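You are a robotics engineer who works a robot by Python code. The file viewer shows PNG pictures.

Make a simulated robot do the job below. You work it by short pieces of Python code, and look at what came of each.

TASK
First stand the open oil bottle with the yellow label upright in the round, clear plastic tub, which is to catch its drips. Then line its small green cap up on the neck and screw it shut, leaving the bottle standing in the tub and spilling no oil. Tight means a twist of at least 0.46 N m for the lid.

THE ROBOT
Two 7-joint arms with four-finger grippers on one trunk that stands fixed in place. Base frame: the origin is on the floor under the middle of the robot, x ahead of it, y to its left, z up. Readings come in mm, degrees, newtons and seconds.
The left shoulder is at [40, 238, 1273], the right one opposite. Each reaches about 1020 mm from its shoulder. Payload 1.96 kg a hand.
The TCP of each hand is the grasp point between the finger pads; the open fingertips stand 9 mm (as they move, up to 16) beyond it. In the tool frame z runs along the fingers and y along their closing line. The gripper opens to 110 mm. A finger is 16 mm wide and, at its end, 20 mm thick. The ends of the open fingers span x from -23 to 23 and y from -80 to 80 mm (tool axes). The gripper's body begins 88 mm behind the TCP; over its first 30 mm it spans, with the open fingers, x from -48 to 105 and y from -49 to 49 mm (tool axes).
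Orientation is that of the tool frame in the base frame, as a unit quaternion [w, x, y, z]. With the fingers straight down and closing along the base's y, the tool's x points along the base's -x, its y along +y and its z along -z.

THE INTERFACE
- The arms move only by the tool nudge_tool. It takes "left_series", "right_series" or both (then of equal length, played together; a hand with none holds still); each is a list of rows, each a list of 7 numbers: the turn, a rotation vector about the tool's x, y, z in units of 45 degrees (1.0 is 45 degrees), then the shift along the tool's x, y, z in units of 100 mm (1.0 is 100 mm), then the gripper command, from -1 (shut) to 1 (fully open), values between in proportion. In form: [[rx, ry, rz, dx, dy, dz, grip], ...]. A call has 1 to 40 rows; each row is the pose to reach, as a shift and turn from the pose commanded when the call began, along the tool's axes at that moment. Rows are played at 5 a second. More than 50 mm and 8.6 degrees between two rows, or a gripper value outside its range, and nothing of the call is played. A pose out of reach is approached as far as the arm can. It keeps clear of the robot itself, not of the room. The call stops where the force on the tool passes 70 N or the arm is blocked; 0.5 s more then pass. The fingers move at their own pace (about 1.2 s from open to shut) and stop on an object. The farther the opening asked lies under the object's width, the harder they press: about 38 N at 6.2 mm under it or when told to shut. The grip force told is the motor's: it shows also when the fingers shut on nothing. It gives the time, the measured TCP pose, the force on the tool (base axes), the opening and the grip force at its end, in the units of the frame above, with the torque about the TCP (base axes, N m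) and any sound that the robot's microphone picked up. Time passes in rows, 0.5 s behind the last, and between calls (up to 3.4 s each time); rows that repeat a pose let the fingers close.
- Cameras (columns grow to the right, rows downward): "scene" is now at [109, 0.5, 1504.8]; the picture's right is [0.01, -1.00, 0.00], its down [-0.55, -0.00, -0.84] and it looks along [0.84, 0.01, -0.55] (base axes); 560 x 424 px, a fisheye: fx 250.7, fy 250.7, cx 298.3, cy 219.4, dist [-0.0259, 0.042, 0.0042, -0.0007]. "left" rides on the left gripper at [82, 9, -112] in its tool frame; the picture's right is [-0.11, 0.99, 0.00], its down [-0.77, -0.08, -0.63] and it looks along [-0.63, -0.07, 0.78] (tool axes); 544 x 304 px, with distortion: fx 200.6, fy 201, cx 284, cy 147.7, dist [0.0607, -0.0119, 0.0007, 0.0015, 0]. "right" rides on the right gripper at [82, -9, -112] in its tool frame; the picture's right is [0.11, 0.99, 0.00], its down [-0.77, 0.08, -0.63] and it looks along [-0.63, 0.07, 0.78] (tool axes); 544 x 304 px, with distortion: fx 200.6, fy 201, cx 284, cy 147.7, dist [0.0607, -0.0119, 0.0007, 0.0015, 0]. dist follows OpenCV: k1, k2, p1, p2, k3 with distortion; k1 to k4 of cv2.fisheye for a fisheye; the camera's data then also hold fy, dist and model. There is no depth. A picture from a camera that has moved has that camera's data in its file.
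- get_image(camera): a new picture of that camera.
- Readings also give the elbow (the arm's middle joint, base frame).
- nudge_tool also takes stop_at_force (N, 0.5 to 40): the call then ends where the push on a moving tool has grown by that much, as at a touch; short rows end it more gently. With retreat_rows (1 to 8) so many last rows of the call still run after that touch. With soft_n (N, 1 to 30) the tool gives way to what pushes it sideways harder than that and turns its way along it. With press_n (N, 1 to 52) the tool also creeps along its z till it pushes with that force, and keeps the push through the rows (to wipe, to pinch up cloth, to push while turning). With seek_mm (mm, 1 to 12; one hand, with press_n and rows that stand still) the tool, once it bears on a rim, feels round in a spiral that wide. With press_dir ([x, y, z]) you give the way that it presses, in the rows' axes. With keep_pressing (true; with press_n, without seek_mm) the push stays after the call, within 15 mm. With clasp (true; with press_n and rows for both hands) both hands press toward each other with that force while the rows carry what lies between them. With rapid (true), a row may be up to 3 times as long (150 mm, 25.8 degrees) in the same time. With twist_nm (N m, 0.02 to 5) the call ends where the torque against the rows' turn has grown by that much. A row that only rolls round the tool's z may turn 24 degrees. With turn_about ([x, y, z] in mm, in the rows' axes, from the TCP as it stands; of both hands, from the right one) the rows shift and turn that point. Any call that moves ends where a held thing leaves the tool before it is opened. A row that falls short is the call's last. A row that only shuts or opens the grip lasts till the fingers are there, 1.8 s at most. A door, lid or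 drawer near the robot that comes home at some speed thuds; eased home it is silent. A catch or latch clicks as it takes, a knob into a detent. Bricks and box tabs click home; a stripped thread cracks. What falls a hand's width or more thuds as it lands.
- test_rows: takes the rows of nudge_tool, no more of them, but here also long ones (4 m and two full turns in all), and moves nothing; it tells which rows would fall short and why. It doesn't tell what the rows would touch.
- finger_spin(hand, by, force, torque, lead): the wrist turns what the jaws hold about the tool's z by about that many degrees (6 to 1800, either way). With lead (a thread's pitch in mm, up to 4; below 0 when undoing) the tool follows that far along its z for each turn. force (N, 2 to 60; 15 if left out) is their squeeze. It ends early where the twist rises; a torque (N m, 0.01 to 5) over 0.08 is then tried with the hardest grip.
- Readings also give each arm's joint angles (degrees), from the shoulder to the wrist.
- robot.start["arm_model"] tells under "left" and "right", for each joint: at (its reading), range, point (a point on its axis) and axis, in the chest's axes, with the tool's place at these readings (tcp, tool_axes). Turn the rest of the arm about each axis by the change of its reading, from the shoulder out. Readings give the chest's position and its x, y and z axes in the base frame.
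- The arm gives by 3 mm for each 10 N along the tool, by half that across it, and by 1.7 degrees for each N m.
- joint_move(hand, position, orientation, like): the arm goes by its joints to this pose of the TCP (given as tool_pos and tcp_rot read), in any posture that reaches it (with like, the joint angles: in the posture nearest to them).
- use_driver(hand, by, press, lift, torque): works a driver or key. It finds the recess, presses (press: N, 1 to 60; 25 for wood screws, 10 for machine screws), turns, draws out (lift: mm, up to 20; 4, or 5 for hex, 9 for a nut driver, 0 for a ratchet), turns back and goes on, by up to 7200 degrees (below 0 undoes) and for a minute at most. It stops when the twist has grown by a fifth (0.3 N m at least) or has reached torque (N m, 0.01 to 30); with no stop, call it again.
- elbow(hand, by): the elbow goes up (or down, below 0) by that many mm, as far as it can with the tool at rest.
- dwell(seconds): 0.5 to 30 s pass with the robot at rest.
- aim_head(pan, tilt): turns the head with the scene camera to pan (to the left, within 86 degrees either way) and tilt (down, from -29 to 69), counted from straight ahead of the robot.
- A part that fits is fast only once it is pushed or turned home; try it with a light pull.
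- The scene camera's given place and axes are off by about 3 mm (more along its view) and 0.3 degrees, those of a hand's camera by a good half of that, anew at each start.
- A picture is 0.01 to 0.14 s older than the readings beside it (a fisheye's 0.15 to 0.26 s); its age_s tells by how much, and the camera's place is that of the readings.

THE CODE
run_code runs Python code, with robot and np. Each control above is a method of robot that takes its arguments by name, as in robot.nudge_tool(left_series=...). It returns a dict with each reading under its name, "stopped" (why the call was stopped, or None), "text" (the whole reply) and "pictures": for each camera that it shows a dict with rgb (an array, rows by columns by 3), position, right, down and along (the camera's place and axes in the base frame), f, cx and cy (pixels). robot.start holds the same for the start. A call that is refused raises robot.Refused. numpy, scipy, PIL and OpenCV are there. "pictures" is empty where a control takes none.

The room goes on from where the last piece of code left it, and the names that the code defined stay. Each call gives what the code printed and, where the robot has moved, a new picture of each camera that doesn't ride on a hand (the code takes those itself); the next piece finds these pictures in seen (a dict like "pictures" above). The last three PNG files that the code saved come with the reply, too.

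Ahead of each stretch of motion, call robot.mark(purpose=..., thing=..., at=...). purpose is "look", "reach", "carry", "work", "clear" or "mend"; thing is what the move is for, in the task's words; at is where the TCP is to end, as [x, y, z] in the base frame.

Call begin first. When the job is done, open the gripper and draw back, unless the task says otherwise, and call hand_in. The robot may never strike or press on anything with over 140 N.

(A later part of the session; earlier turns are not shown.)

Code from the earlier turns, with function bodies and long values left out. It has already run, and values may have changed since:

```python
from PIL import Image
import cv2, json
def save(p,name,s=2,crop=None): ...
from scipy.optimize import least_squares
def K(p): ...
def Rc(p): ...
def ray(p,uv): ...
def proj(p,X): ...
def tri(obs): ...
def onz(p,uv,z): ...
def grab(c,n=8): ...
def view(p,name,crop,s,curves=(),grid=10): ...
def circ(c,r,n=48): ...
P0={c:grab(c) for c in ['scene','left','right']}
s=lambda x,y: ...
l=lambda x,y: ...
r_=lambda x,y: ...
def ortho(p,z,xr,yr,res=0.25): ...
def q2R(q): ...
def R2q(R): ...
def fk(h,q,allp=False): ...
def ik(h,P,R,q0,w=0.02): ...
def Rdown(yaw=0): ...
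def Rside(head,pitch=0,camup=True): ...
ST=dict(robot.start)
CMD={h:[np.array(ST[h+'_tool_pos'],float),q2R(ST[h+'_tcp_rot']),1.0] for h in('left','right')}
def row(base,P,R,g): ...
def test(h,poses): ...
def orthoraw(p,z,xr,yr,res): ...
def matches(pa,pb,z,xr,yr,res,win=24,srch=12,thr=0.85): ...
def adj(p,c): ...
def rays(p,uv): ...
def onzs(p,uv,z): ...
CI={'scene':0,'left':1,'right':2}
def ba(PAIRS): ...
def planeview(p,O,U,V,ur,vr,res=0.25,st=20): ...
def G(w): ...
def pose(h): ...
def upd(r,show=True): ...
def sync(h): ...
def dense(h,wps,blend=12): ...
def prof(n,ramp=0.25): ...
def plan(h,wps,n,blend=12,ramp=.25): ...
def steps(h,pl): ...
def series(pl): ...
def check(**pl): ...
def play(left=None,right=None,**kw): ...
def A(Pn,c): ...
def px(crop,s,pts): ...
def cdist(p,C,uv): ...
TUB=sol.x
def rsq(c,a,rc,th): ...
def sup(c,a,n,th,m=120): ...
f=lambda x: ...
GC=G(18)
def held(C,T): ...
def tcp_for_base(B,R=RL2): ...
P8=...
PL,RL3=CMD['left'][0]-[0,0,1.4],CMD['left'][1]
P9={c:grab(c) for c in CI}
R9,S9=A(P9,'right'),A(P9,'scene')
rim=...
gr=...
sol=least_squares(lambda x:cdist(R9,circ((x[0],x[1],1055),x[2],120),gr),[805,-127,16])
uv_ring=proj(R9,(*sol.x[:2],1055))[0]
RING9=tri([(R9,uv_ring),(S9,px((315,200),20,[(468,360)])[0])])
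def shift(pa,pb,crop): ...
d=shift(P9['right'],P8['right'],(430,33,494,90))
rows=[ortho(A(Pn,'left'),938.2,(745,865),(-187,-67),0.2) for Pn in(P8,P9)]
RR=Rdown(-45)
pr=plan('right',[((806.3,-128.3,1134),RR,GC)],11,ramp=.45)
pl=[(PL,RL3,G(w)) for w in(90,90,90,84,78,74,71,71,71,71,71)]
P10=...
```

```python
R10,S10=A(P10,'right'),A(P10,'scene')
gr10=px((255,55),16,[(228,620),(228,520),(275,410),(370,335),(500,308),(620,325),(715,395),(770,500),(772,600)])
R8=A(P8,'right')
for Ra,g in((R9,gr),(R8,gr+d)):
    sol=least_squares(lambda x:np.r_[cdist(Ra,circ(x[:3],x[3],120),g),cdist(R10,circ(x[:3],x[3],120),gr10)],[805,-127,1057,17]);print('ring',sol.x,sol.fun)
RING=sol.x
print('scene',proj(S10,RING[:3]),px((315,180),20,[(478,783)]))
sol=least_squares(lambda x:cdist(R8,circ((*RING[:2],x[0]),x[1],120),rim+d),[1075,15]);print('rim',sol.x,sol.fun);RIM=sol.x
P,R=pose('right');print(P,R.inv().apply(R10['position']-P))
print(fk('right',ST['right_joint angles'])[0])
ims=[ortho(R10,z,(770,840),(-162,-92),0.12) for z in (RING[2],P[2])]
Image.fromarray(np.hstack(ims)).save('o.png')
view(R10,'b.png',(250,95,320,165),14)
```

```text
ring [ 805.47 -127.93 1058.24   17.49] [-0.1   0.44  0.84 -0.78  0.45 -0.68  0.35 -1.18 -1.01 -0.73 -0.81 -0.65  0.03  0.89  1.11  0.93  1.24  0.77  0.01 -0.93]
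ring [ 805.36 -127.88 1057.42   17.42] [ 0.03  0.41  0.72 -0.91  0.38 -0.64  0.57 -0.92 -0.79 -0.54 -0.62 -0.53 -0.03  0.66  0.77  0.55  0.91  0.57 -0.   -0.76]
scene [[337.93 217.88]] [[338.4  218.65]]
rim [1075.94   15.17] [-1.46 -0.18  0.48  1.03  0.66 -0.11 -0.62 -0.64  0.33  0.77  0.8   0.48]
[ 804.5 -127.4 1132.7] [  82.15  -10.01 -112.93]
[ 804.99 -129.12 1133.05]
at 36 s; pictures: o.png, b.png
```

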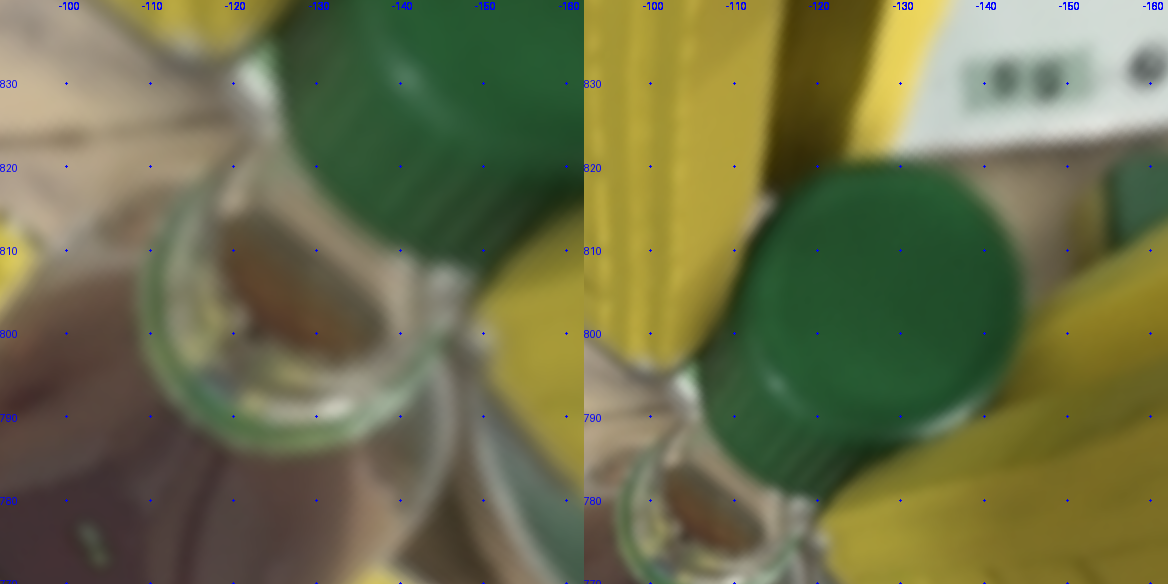

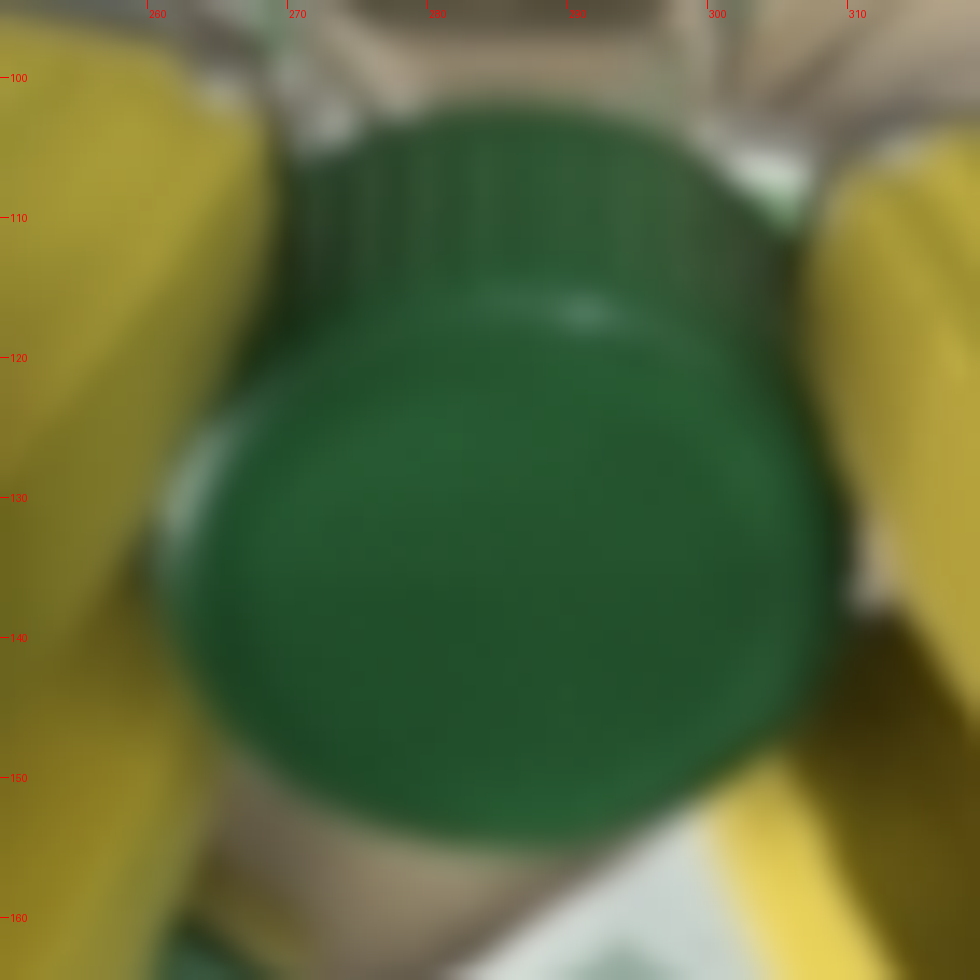

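```python
pr=plan('right',[((806.9,-128.3,1098),RR,GC)],6,ramp=.5)
play(right=pr)
P11={c:grab(c) for c in CI};T11={h:pose(h) for h in CMD}
P,R=pose('right');R11=A(P11,'right')
print(R.inv().apply(R11['position']-P))
ims=[ortho(R11,z,(770,840),(-162,-92),0.12) for z in (RING[2],P[2]-16.8)]
Image.fromarray(np.hstack(ims)).save('o.png')
view(R11,'c.png',(245,70,330,165),11,[circ(P-[0,0,16.8],17.7),circ(RING[:3],RING[3]),circ((*RING[:2],RIM[0]),RIM[1])])
```

```text
time: 37.6
left_tool_pos: [811.1, -133.5, 931.0]
left_tcp_rot: [0.237, 0.703, -0.27, 0.613]
left_ft_force: [-0.6, -0.2, -0.2]
left_torque: [0.0, 0.06, 0.0]
left_gripper_width: 76.7
left_grasp_force: 31.9
left_joint angles: [40.7, -3.0, -36.1, 60.5, -129.9, 19.4, -39.2]
left_elbow: [348.1, 197.3, 955.8]
right_tool_pos: [804.3, -128.3, 1096.6]
right_tcp_rot: [-0.002, 0.386, 0.923, 0.0]
right_ft_force: [0.8, -0.2, -0.5]
right_torque: [0.03, 0.03, -0.04]
right_gripper_width: 23.7
right_grasp_force: 24.6
right_joint angles: [95.5, 5.3, -96.9, 30.8, -117.7, 111.6, -145.6]
right_elbow: [482.1, -245.8, 1311.4]
right joints allow a turn about the tool's z of: [330.0, -20.0]
chest position: [0.3, -0.1, 1273.6]
chest axes: [[1.0, 0.0, 0.0], [0.0, 1.0, 0.0], [0.0, 0.0, 1.0]]
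head pan, tilt: [0.4, 33.3]
right err [-2.6  0.  -1.4] [ 0.09  0.21 -0.39]
[  81.5    -9.48 -114.43]
at 38 s; pictures: scene, o.png, c.png
```

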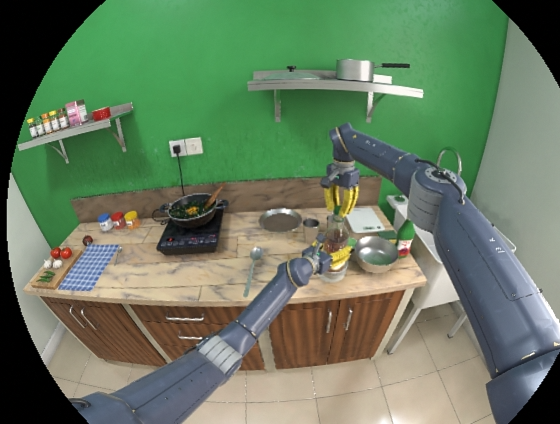

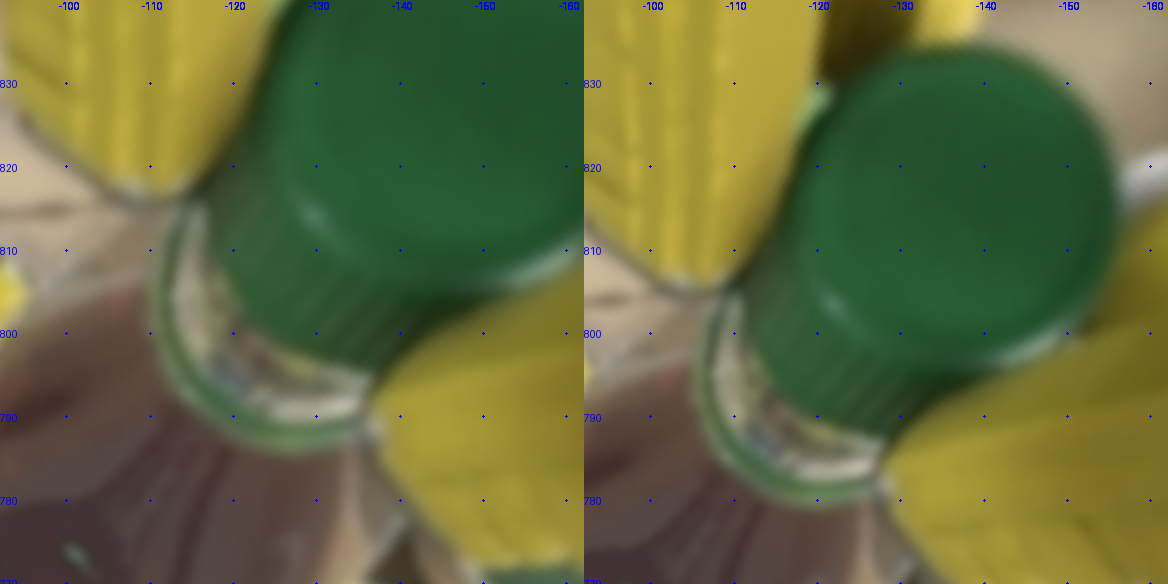

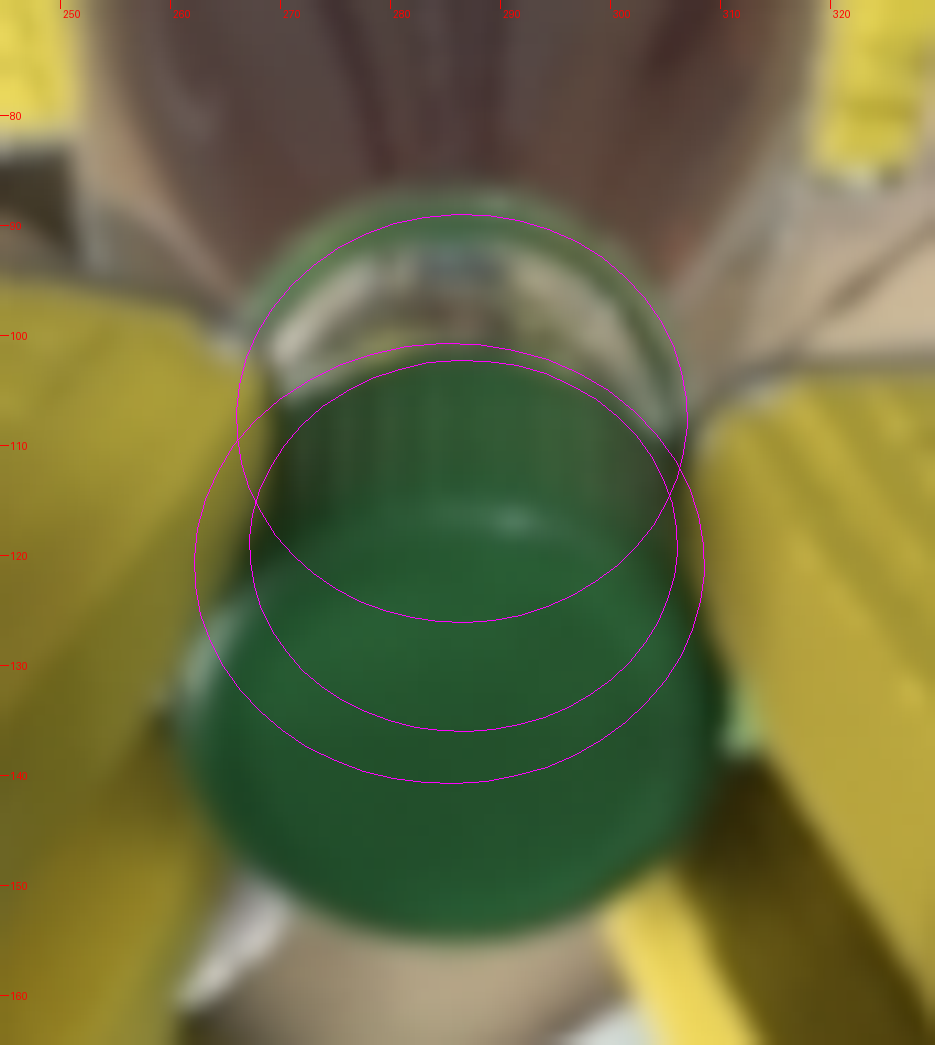

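```python
pr=[(np.array((807.2,-128.1,z)),RR,GC) for z in np.arange(1096.5,1077,-1.3)]
r=play(right=pr,stop_at_force=5)
P12={c:grab(c) for c in CI};T12={h:pose(h) for h in CMD}
P,R=pose('right');R12=A(P12,'right')
view(R12,'c.png',(245,70,330,165),11,[circ(RING[:3],RING[3])])
```

```text
time: 41.1
left_tool_pos: [811.2, -133.3, 930.9]
left_tcp_rot: [0.237, 0.704, -0.271, 0.612]
left_ft_force: [0.1, -0.4, 0.8]
left_torque: [0.0, 0.02, 0.02]
left_gripper_width: 76.7
left_grasp_force: 32.2
left_joint angles: [40.7, -3.0, -36.0, 60.6, -130.1, 19.6, -39.1]
left_elbow: [348.1, 197.3, 955.8]
right_tool_pos: [805.3, -127.4, 1082.3]
right_tcp_rot: [-0.002, 0.385, 0.923, 0.0]
right_ft_force: [-1.1, -0.1, -0.6]
right_torque: [0.05, -0.03, 0.01]
right_gripper_width: 24.1
right_grasp_force: 26.2
right_joint angles: [94.3, 5.2, -96.9, 31.0, -117.7, 110.2, -144.8]
right_elbow: [485.9, -244.0, 1302.7]
right joints allow a turn about the tool's z of: [320.0, -30.0]
chest position: [0.3, -0.2, 1273.6]
chest axes: [[1.0, 0.0, 0.0], [0.0, 1.0, 0.0001], [0.0, -0.0001, 1.0]]
head pan, tilt: [0.4, 33.3]
stopped in row 15 (right hand): the force on the tool changed by as much as was asked; the commanded pose now lies on the row's line, as far along as the tool got
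right err [0. 0. 0.] [0. 0. 0.]
at 41 s; pictures: scene, c.png
```

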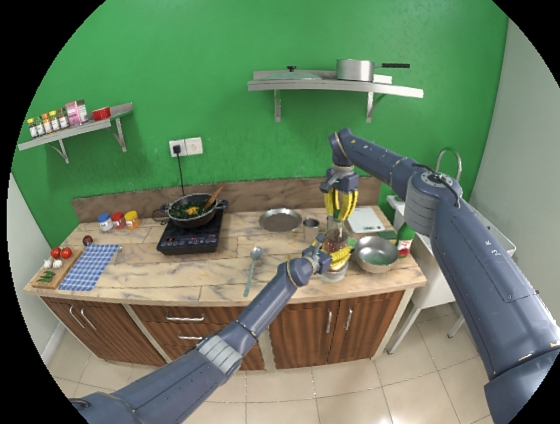

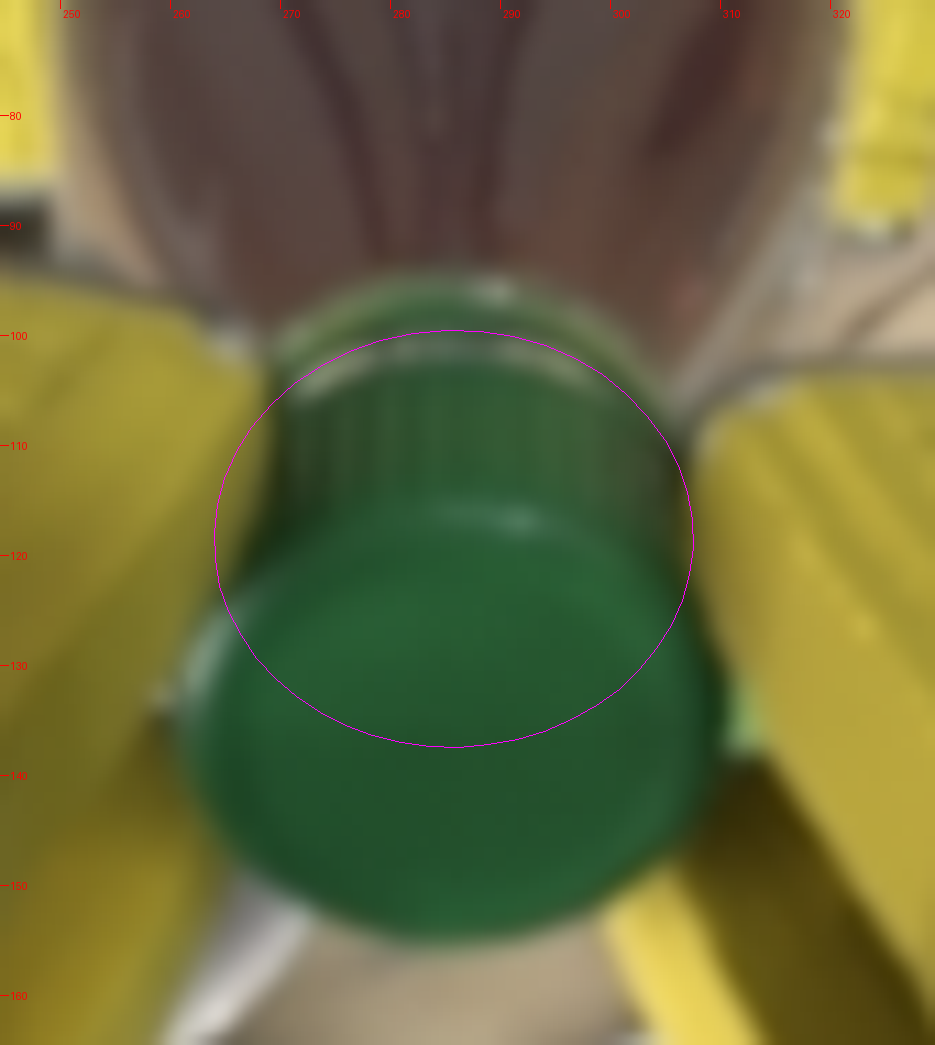

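```python
robot.mark(purpose='work',thing='small green cap',at=[805,-128,1078])
def roll(angs,grip=GC,**kw):
    R0=pose('right')[1];j0=ST['right_joint angles'][6]
    r=upd(robot.nudge_tool(right_series=[[0,0,a/45,0,0,0,grip] for a in angs],**kw));sync('right');CMD['right'][2]=grip
    print('turned (joint 7)',ST['right_joint angles'][6]-j0,'tool z',pose('right')[1].apply([0,0,1])*57.3)
    return r
r=roll(300*prof(32,.1),press_n=5,twist_nm=0.3)
P13={c:grab(c) for c in CI}
view(A(P13,'right'),'c.png',(245,70,330,165),11)
view(A(P13,'scene'),'a.png',(290,160,390,295),7)
```

```text
time: 47.1
left_tool_pos: [811.5, -132.5, 930.7]
left_tcp_rot: [0.238, 0.703, -0.273, 0.612]
left_ft_force: [1.3, 2.2, 0.5]
left_torque: [0.2, -0.04, 0.13]
left_gripper_width: 76.7
left_grasp_force: 32.5
left_joint angles: [41.0, -2.6, -36.7, 60.4, -128.6, 19.3, -39.8]
left_elbow: [351.4, 196.1, 954.3]
right_tool_pos: [806.6, -127.5, 1078.0]
right_tcp_rot: [0.001, -0.508, 0.861, 0.0]
right_ft_force: [-0.9, 0.8, 1.1]
right_torque: [-0.03, 0.03, -0.13]
right_gripper_width: 23.3
right_grasp_force: 24.1
right_joint angles: [90.5, 5.6, -81.6, 32.1, -135.8, 116.3, 106.4]
right_elbow: [483.2, -249.0, 1281.4]
right joints allow a turn about the tool's z of: [70.0, -280.0]
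chest position: [0.4, 0.0, 1273.6]
chest axes: [[1.0, 0.0, -0.0001], [0.0, 1.0, -0.0001], [0.0001, 0.0001, 1.0]]
head pan, tilt: [0.4, 33.3]
stopped in row 28 (right hand): the torque grew by the amount asked; the commanded pose is now the measured one
turned (joint 7) 251.20000000000002 tool z [  0.1    0.06 -57.3 ]
at 47 s; pictures: scene, c.png, a.png
```

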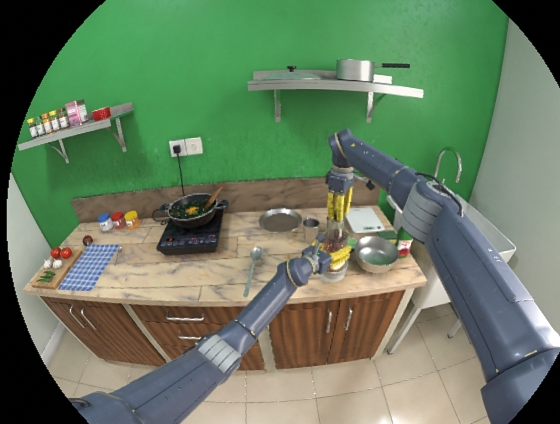

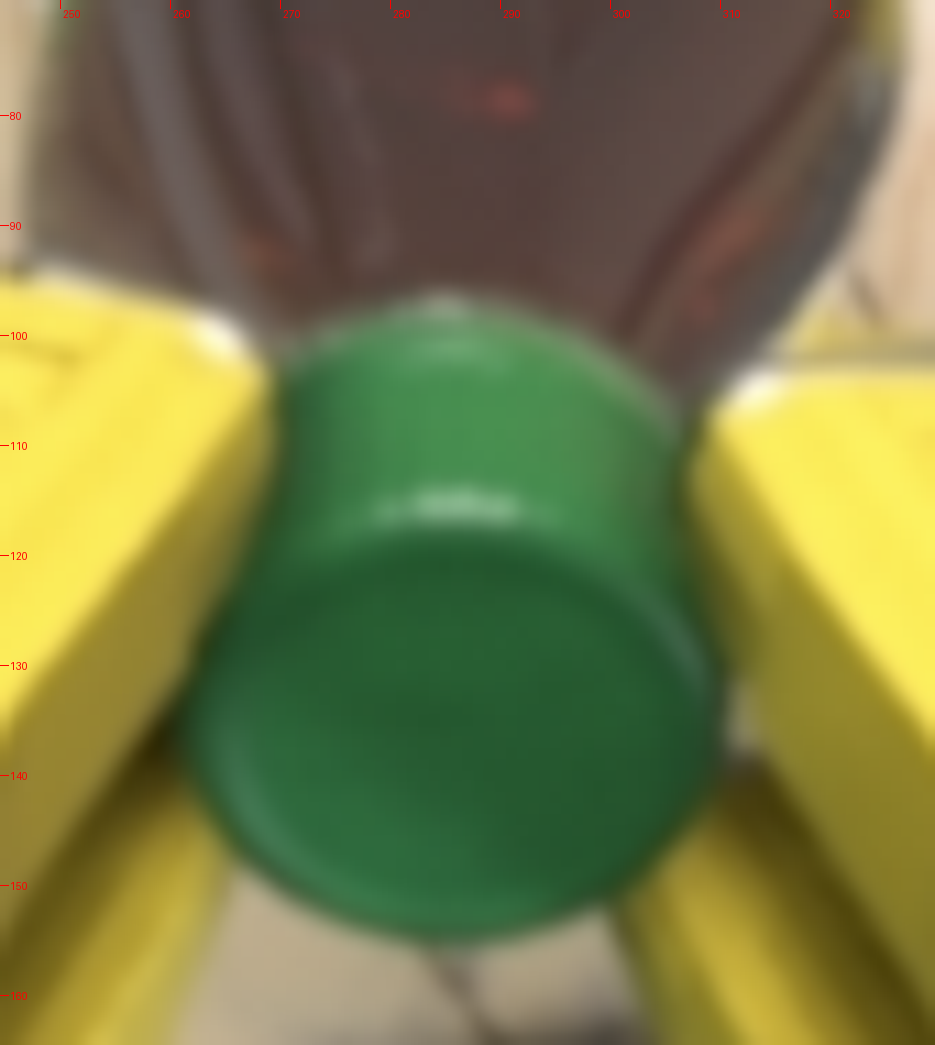

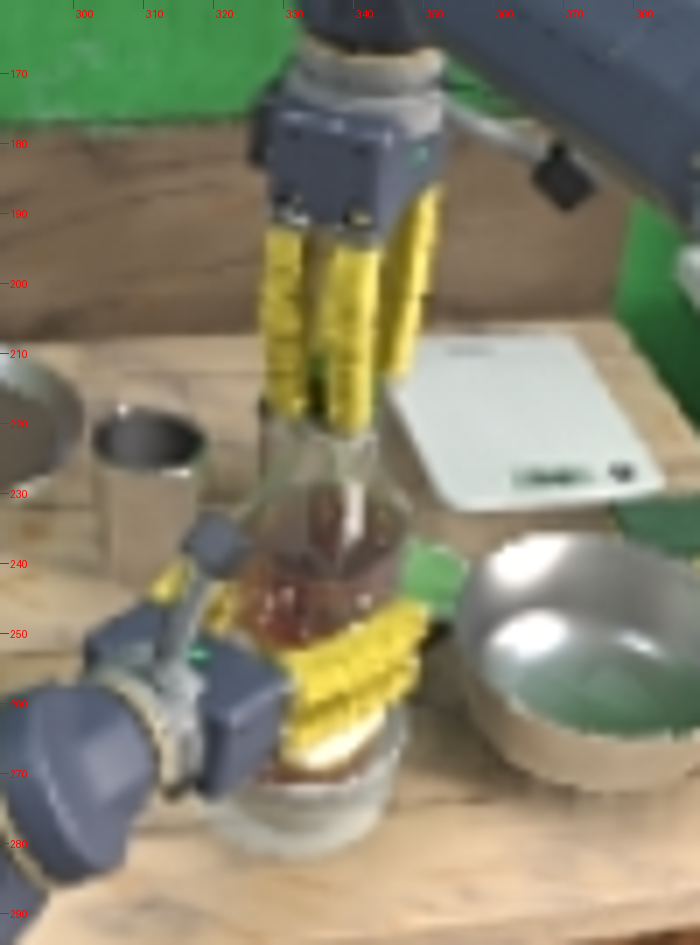

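```python
def yaw(h='right'):
    x=pose(h)[1].apply([0,1,0]);return np.degrees(np.arctan2(-x[0],x[1]))
print(yaw(),yaw('left'))
r=roll([0,1.5,3,4.5,6,7],grip=-1,twist_nm=0.8)
print(yaw(),yaw('left'))
```

```text
61.08214676220313 137.530313513685
time: 49.5
left_tool_pos: [810.1, -132.6, 929.8]
left_tcp_rot: [0.247, 0.7, -0.282, 0.608]
left_ft_force: [4.3, 0.3, -0.2]
left_torque: [0.01, -0.02, -0.73]
left_gripper_width: 77.3
left_grasp_force: 32.6
left_joint angles: [42.0, -1.4, -39.1, 60.1, -123.5, 19.0, -42.0]
left_elbow: [357.5, 208.5, 963.7]
right_tool_pos: [806.1, -127.5, 1078.2]
right_tcp_rot: [0.0, -0.47, 0.883, 0.0]
right_ft_force: [-2.7, 0.1, 2.7]
right_torque: [-0.02, 0.02, 0.7]
right_gripper_width: 22.4
right_grasp_force: 33.6
right_joint angles: [90.4, 5.5, -81.3, 31.9, -136.2, 116.7, 111.1]
right_elbow: [481.2, -248.6, 1281.4]
right joints allow a turn about the tool's z of: [60.0, -290.0]
chest position: [0.3, -0.1, 1273.6]
chest axes: [[1.0, 0.0, 0.0], [0.0, 1.0, 0.0], [0.0, 0.0, 1.0]]
head pan, tilt: [0.4, 33.3]
turned (joint 7) 4.699999999999989 tool z [  0.    0.  -57.3]
56.050632121402785 135.97135005463602
at 49 s; pictures: scene
```

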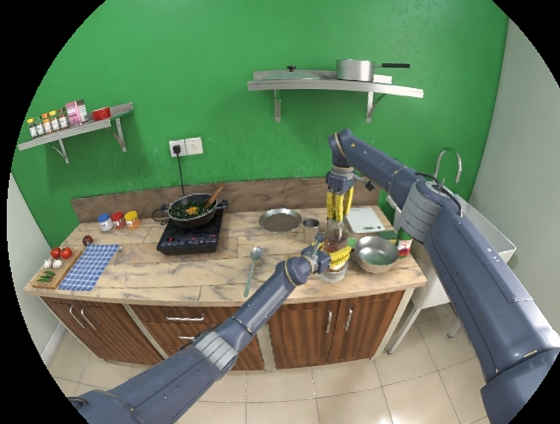

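```python
P,R=CMD['right'][:2]
robot.mark(purpose='clear',thing='small green cap',at=[722,-252,1135])
pre=[(P,R,G(55))]
b=CMD['right'][2];CMD['right'][2]=G(55)
pr=pre+plan('right',[(P+[0,0,45],R,G(70)),((722,-252,1135),R,1)],12,blend=10,ramp=.4)
CMD['right'][2]=b
if check(right=pr):
    play(right=pr)
    P14={c:grab(c) for c in CI};R14=A(P14,'right')
    u=proj(R14,(805.5,-128,1066))[0].astype(int)
    view(R14,'c.png',(u[0]-28,u[1]-28,u[0]+28,u[1]+28),16)
    view(R14,'a.png',(u[0]-28,u[1]-28,u[0]+28,u[1]+28),16,[circ(RING[:3],RING[3]),circ((*RING[:2],1077.5),17.5)])
    save(R14,'b.png',2.5)
```

```text
right max step [22.9  0. ]
every row is in reach
time: 53.0
left_tool_pos: [810.0, -133.0, 930.7]
left_tcp_rot: [0.24, 0.702, -0.275, 0.611]
left_ft_force: [-0.4, 0.2, 1.1]
left_torque: [0.11, 0.03, 0.0]
left_gripper_width: 76.9
left_grasp_force: 32.7
left_joint angles: [41.2, -2.4, -37.1, 60.3, -127.8, 19.3, -40.1]
left_elbow: [351.7, 199.4, 960.0]
right_tool_pos: [718.4, -248.8, 1134.8]
right_tcp_rot: [0.002, -0.455, 0.89, -0.002]
right_ft_force: [-0.3, -0.5, 0.9]
right_torque: [-0.01, 0.02, 0.04]
right_gripper_width: 109.7
right_grasp_force: 0.0
right_joint angles: [93.2, 30.9, -81.5, 70.4, -134.9, 125.0, 121.5]
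right_elbow: [438.0, -438.7, 1302.8]
right joints allow a turn about the tool's z of: [60.0, -300.0]
chest position: [0.2, -0.1, 1273.6]
chest axes: [[1.0, 0.0, 0.0001], [0.0, 1.0, 0.0], [-0.0001, 0.0, 1.0]]
head pan, tilt: [0.4, 33.3]
right err [-3.6  3.2 -0.2] [-0.09 -0.31 -1.9 ]
at 53 s; pictures: scene, c.png, a.png, b.png
```

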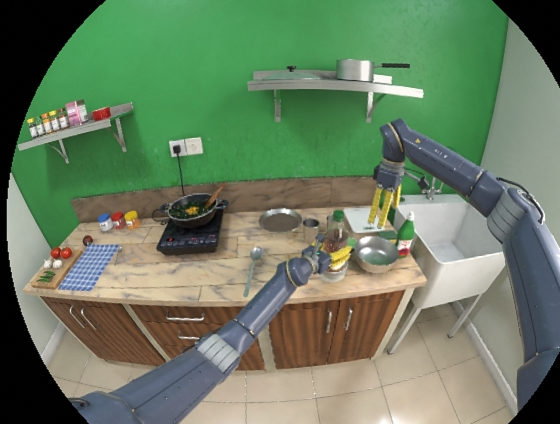

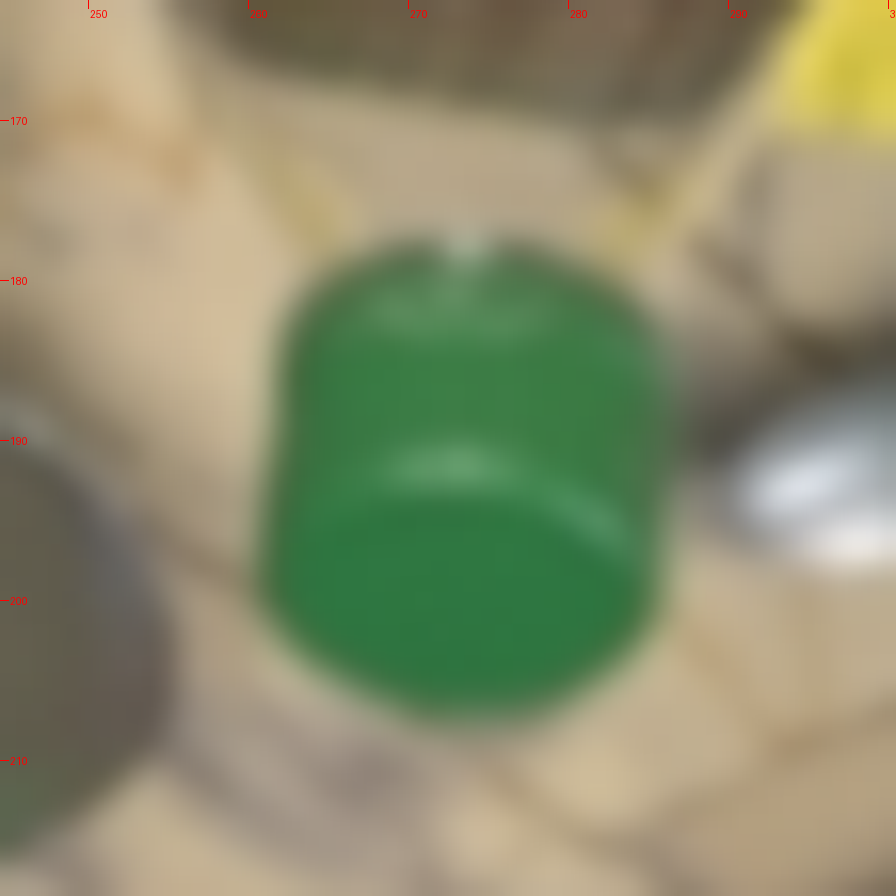

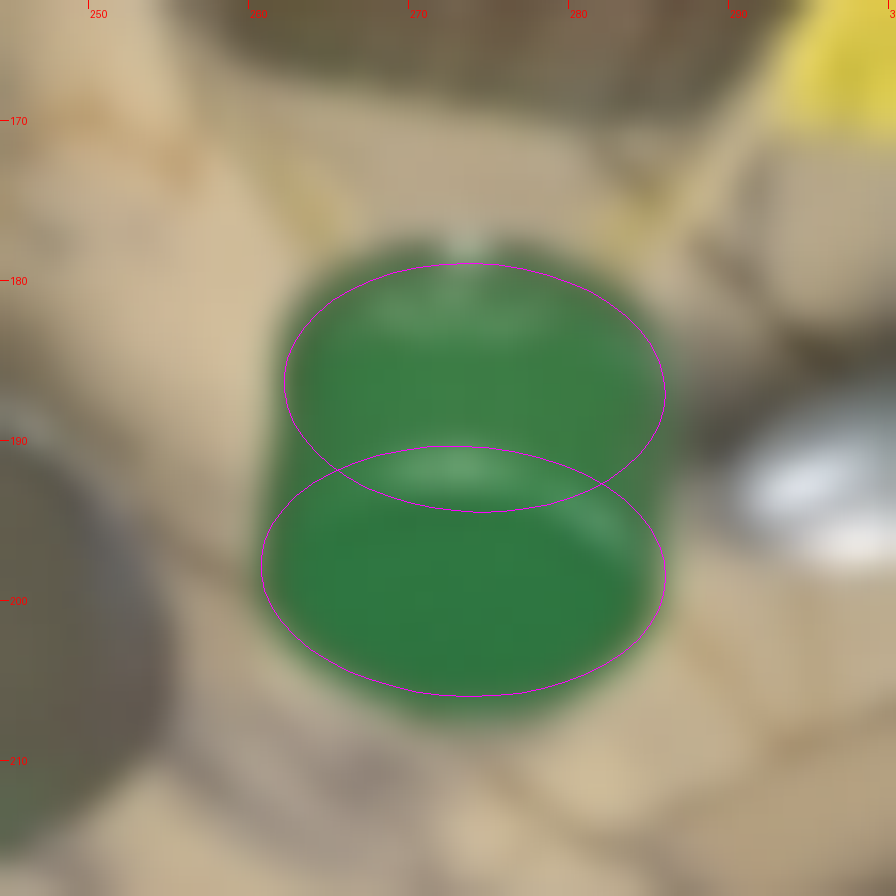

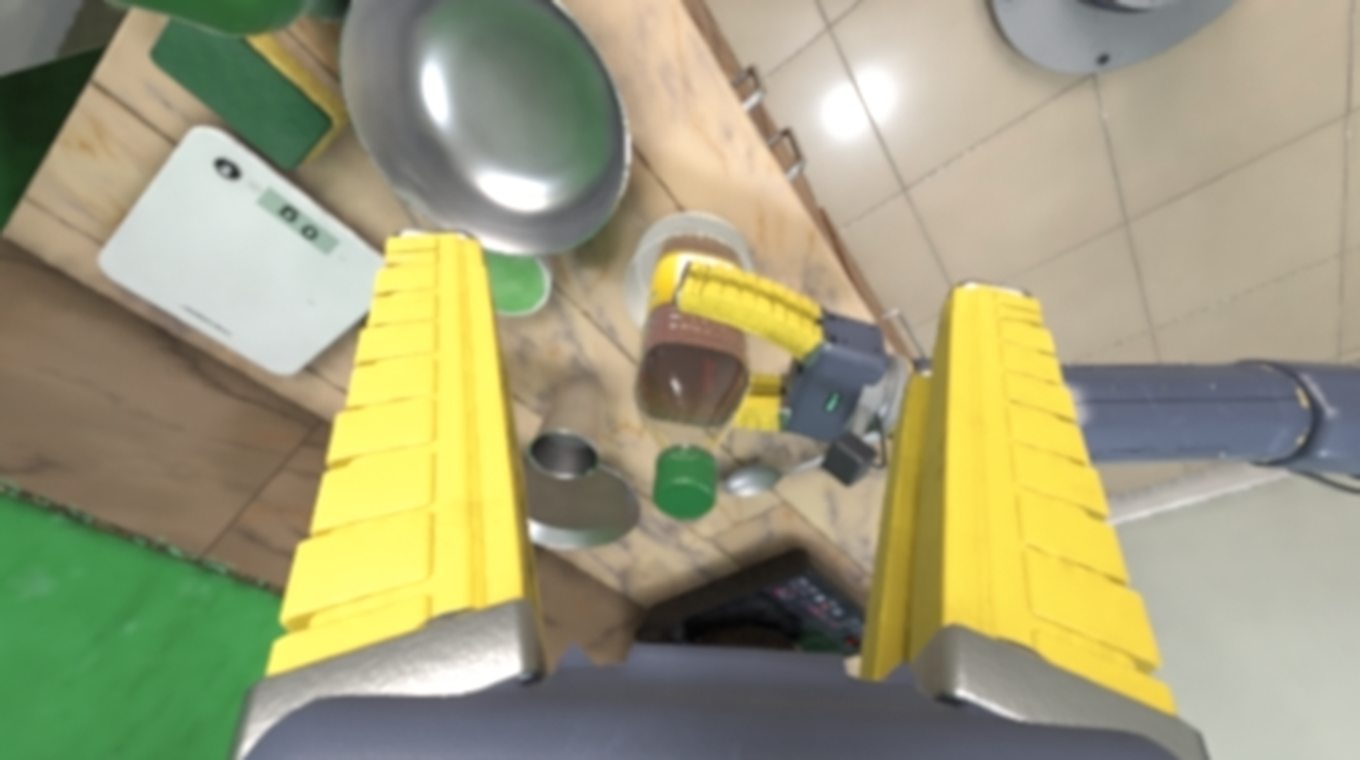

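```python
z=RL3.apply([0,0,1]);end=PL-200*z+[0,0,90]
robot.mark(purpose='clear',thing='open oil bottle with the yellow label',at=end.tolist())
CMD['left'][2]=1
pl=[(PL,RL3,G(84)),(PL,RL3,1)]+plan('left',[(PL-85*z,RL3,1),(end,RL3,1)],13,blend=15,ramp=.4)
if check(left=pl):
    play(pl)
    P15={c:grab(c) for c in CI}
    view(A(P15,'right'),'c.png',(225,70,335,220),7,[circ(TUB[:3],TUB[3]),circ((814.5,-126,TUB[2]),TUB[3])])
    save(P15['left'],'b.png',2.5)
    Image.fromarray(np.vstack([Pn['scene']['rgb'][185:305,220:440] for Pn in(P0,P15)])).resize((1100,1200),Image.BICUBIC).save('a.png')
```

```text
left max step [26.  0.]
every row is in reach
time: 57.7
left_tool_pos: [666.4, 3.3, 1047.9]
left_tcp_rot: [0.242, 0.702, -0.273, 0.612]
left_ft_force: [0.3, 0.6, 0.2]
left_torque: [-0.02, -0.02, 0.0]
left_gripper_width: 110.0
left_grasp_force: 0.1
left_joint angles: [25.5, 11.3, -24.9, 111.1, -158.4, 53.8, -22.0]
left_elbow: [254.9, 311.3, 893.4]
right_tool_pos: [718.7, -248.7, 1134.9]
right_tcp_rot: [0.002, -0.455, 0.89, -0.002]
right_ft_force: [-0.1, 0.2, 0.5]
right_torque: [0.02, -0.01, 0.0]
right_gripper_width: 109.7
right_grasp_force: 0.1
right_joint angles: [93.3, 30.9, -81.5, 70.3, -134.9, 125.0, 121.4]
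right_elbow: [436.9, -438.1, 1301.3]
left joints allow a turn about the tool's z of: [170.0, -70.0]
chest position: [0.3, 0.0, 1273.6]
chest axes: [[1.0, 0.0, 0.0], [0.0, 1.0, -0.0001], [0.0, 0.0001, 1.0]]
head pan, tilt: [0.4, 33.3]
left err [2.82 3.57 0.65] [-0.37 -0.1  -0.91]
at 58 s; pictures: scene, c.png, b.png, a.png
```

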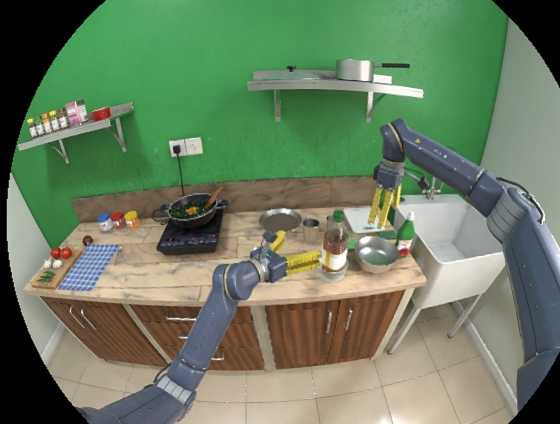

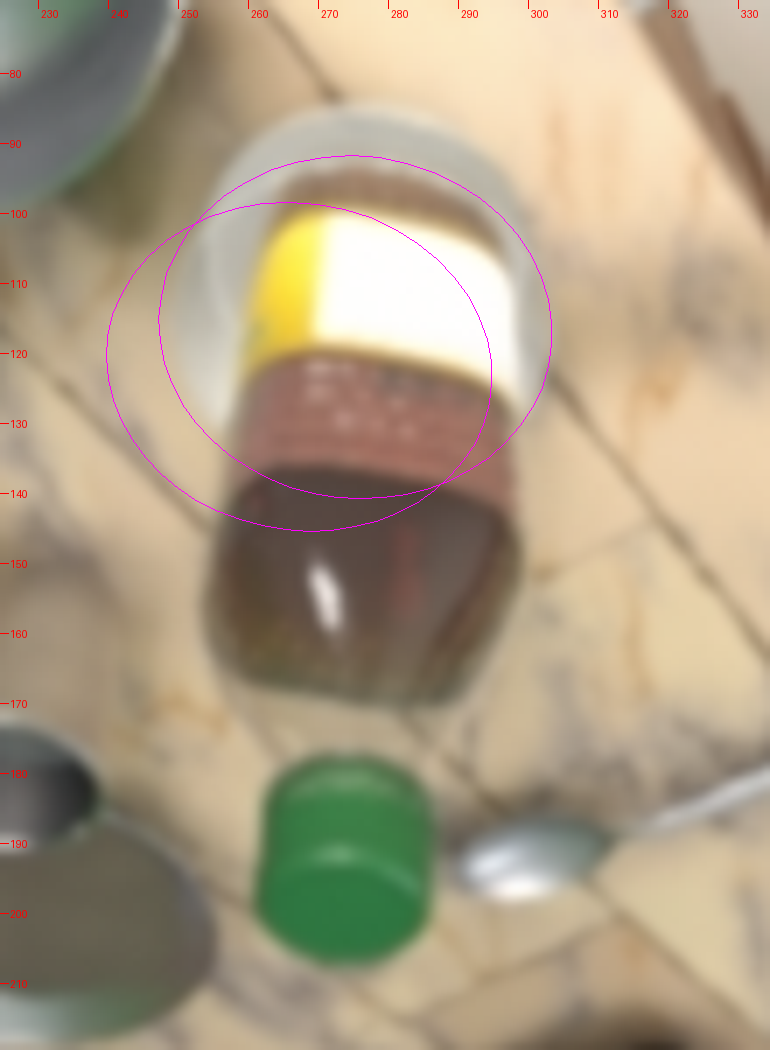

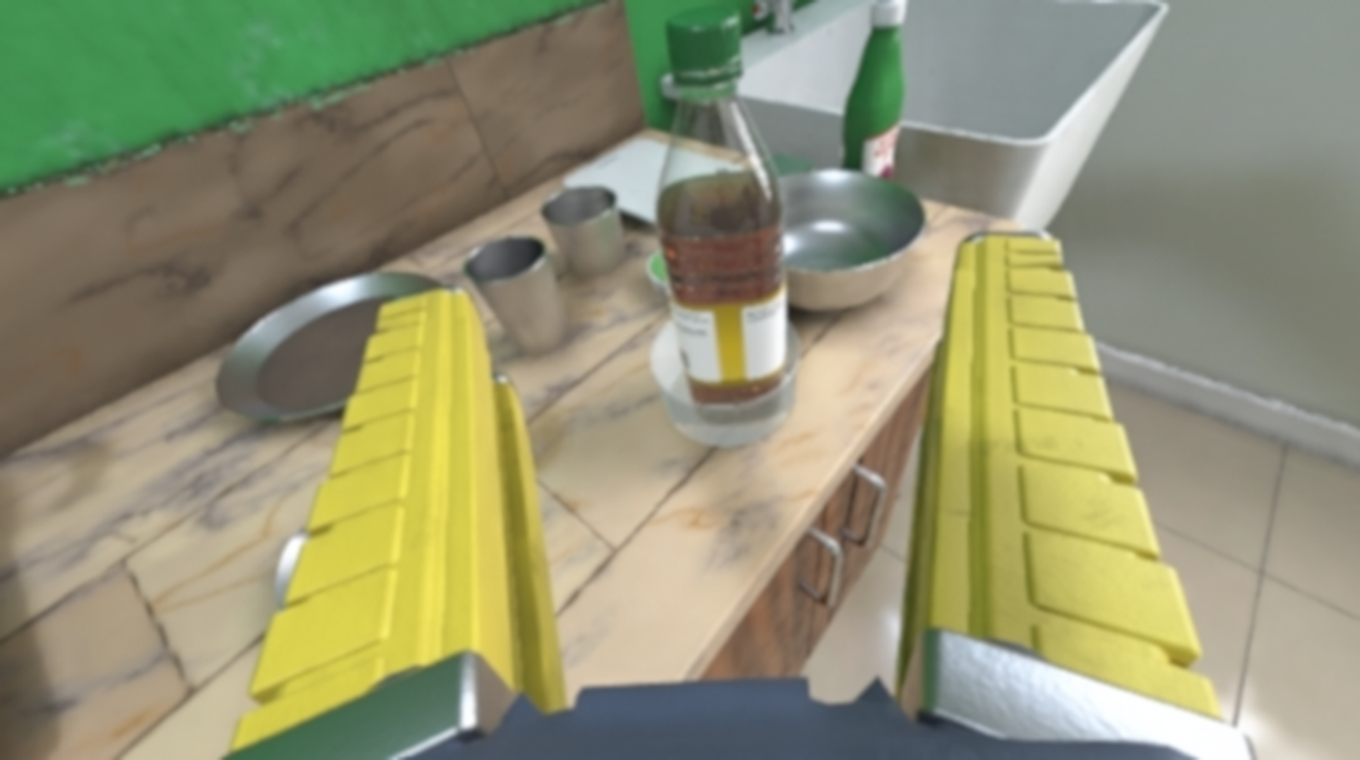

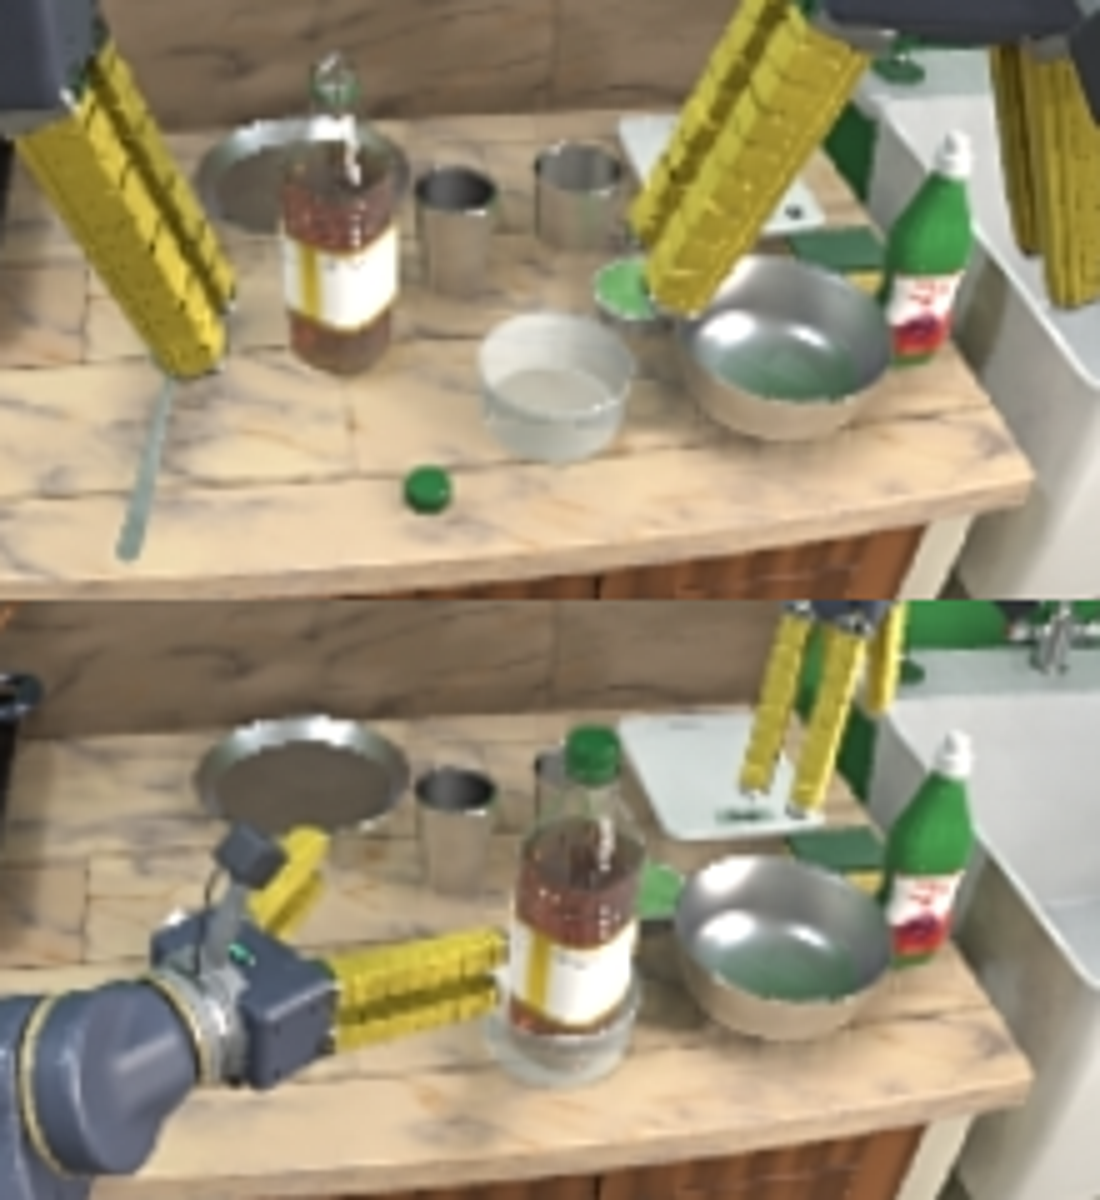

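```python
L15=A(P15,'left');d=np.array([805.5,-128,0])-L15['position'];d[2]=0;d/=np.linalg.norm(d)
planeview(L15,np.array([805.5,-128,0])-d*17,(d[1],-d[0],0),(0,0,-1),(-35,35),(-1098,-1030),0.08,10).save('a.png')
```

```text
at 58 s; pictures: a.png
```

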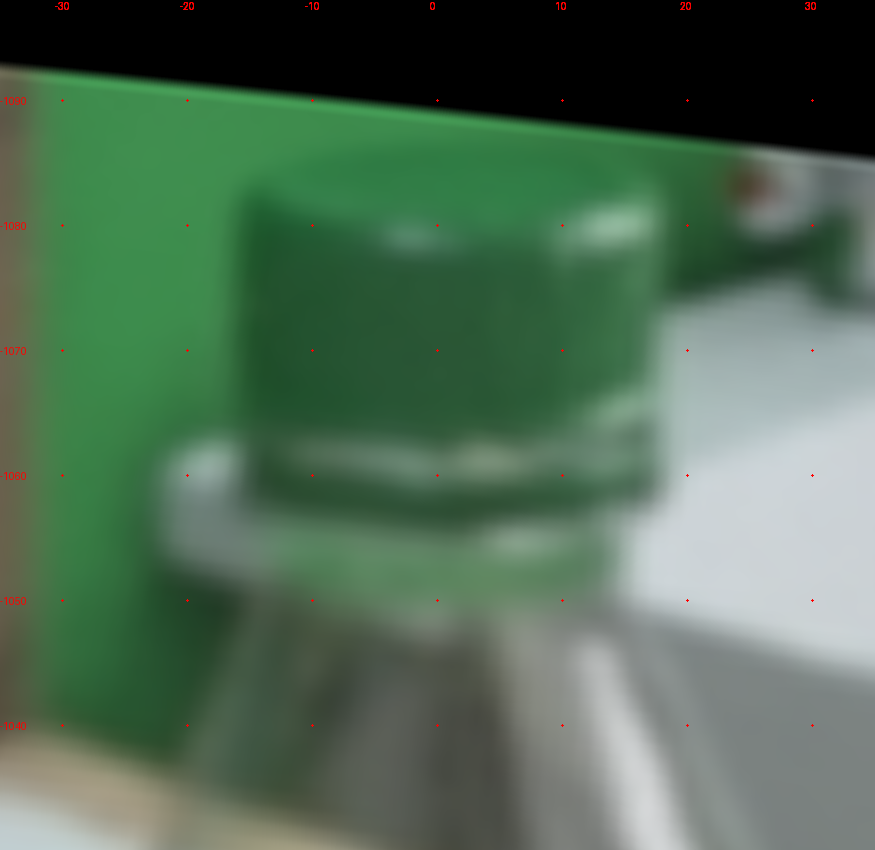

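Request:
hand_in()

```text
Handed in.
```

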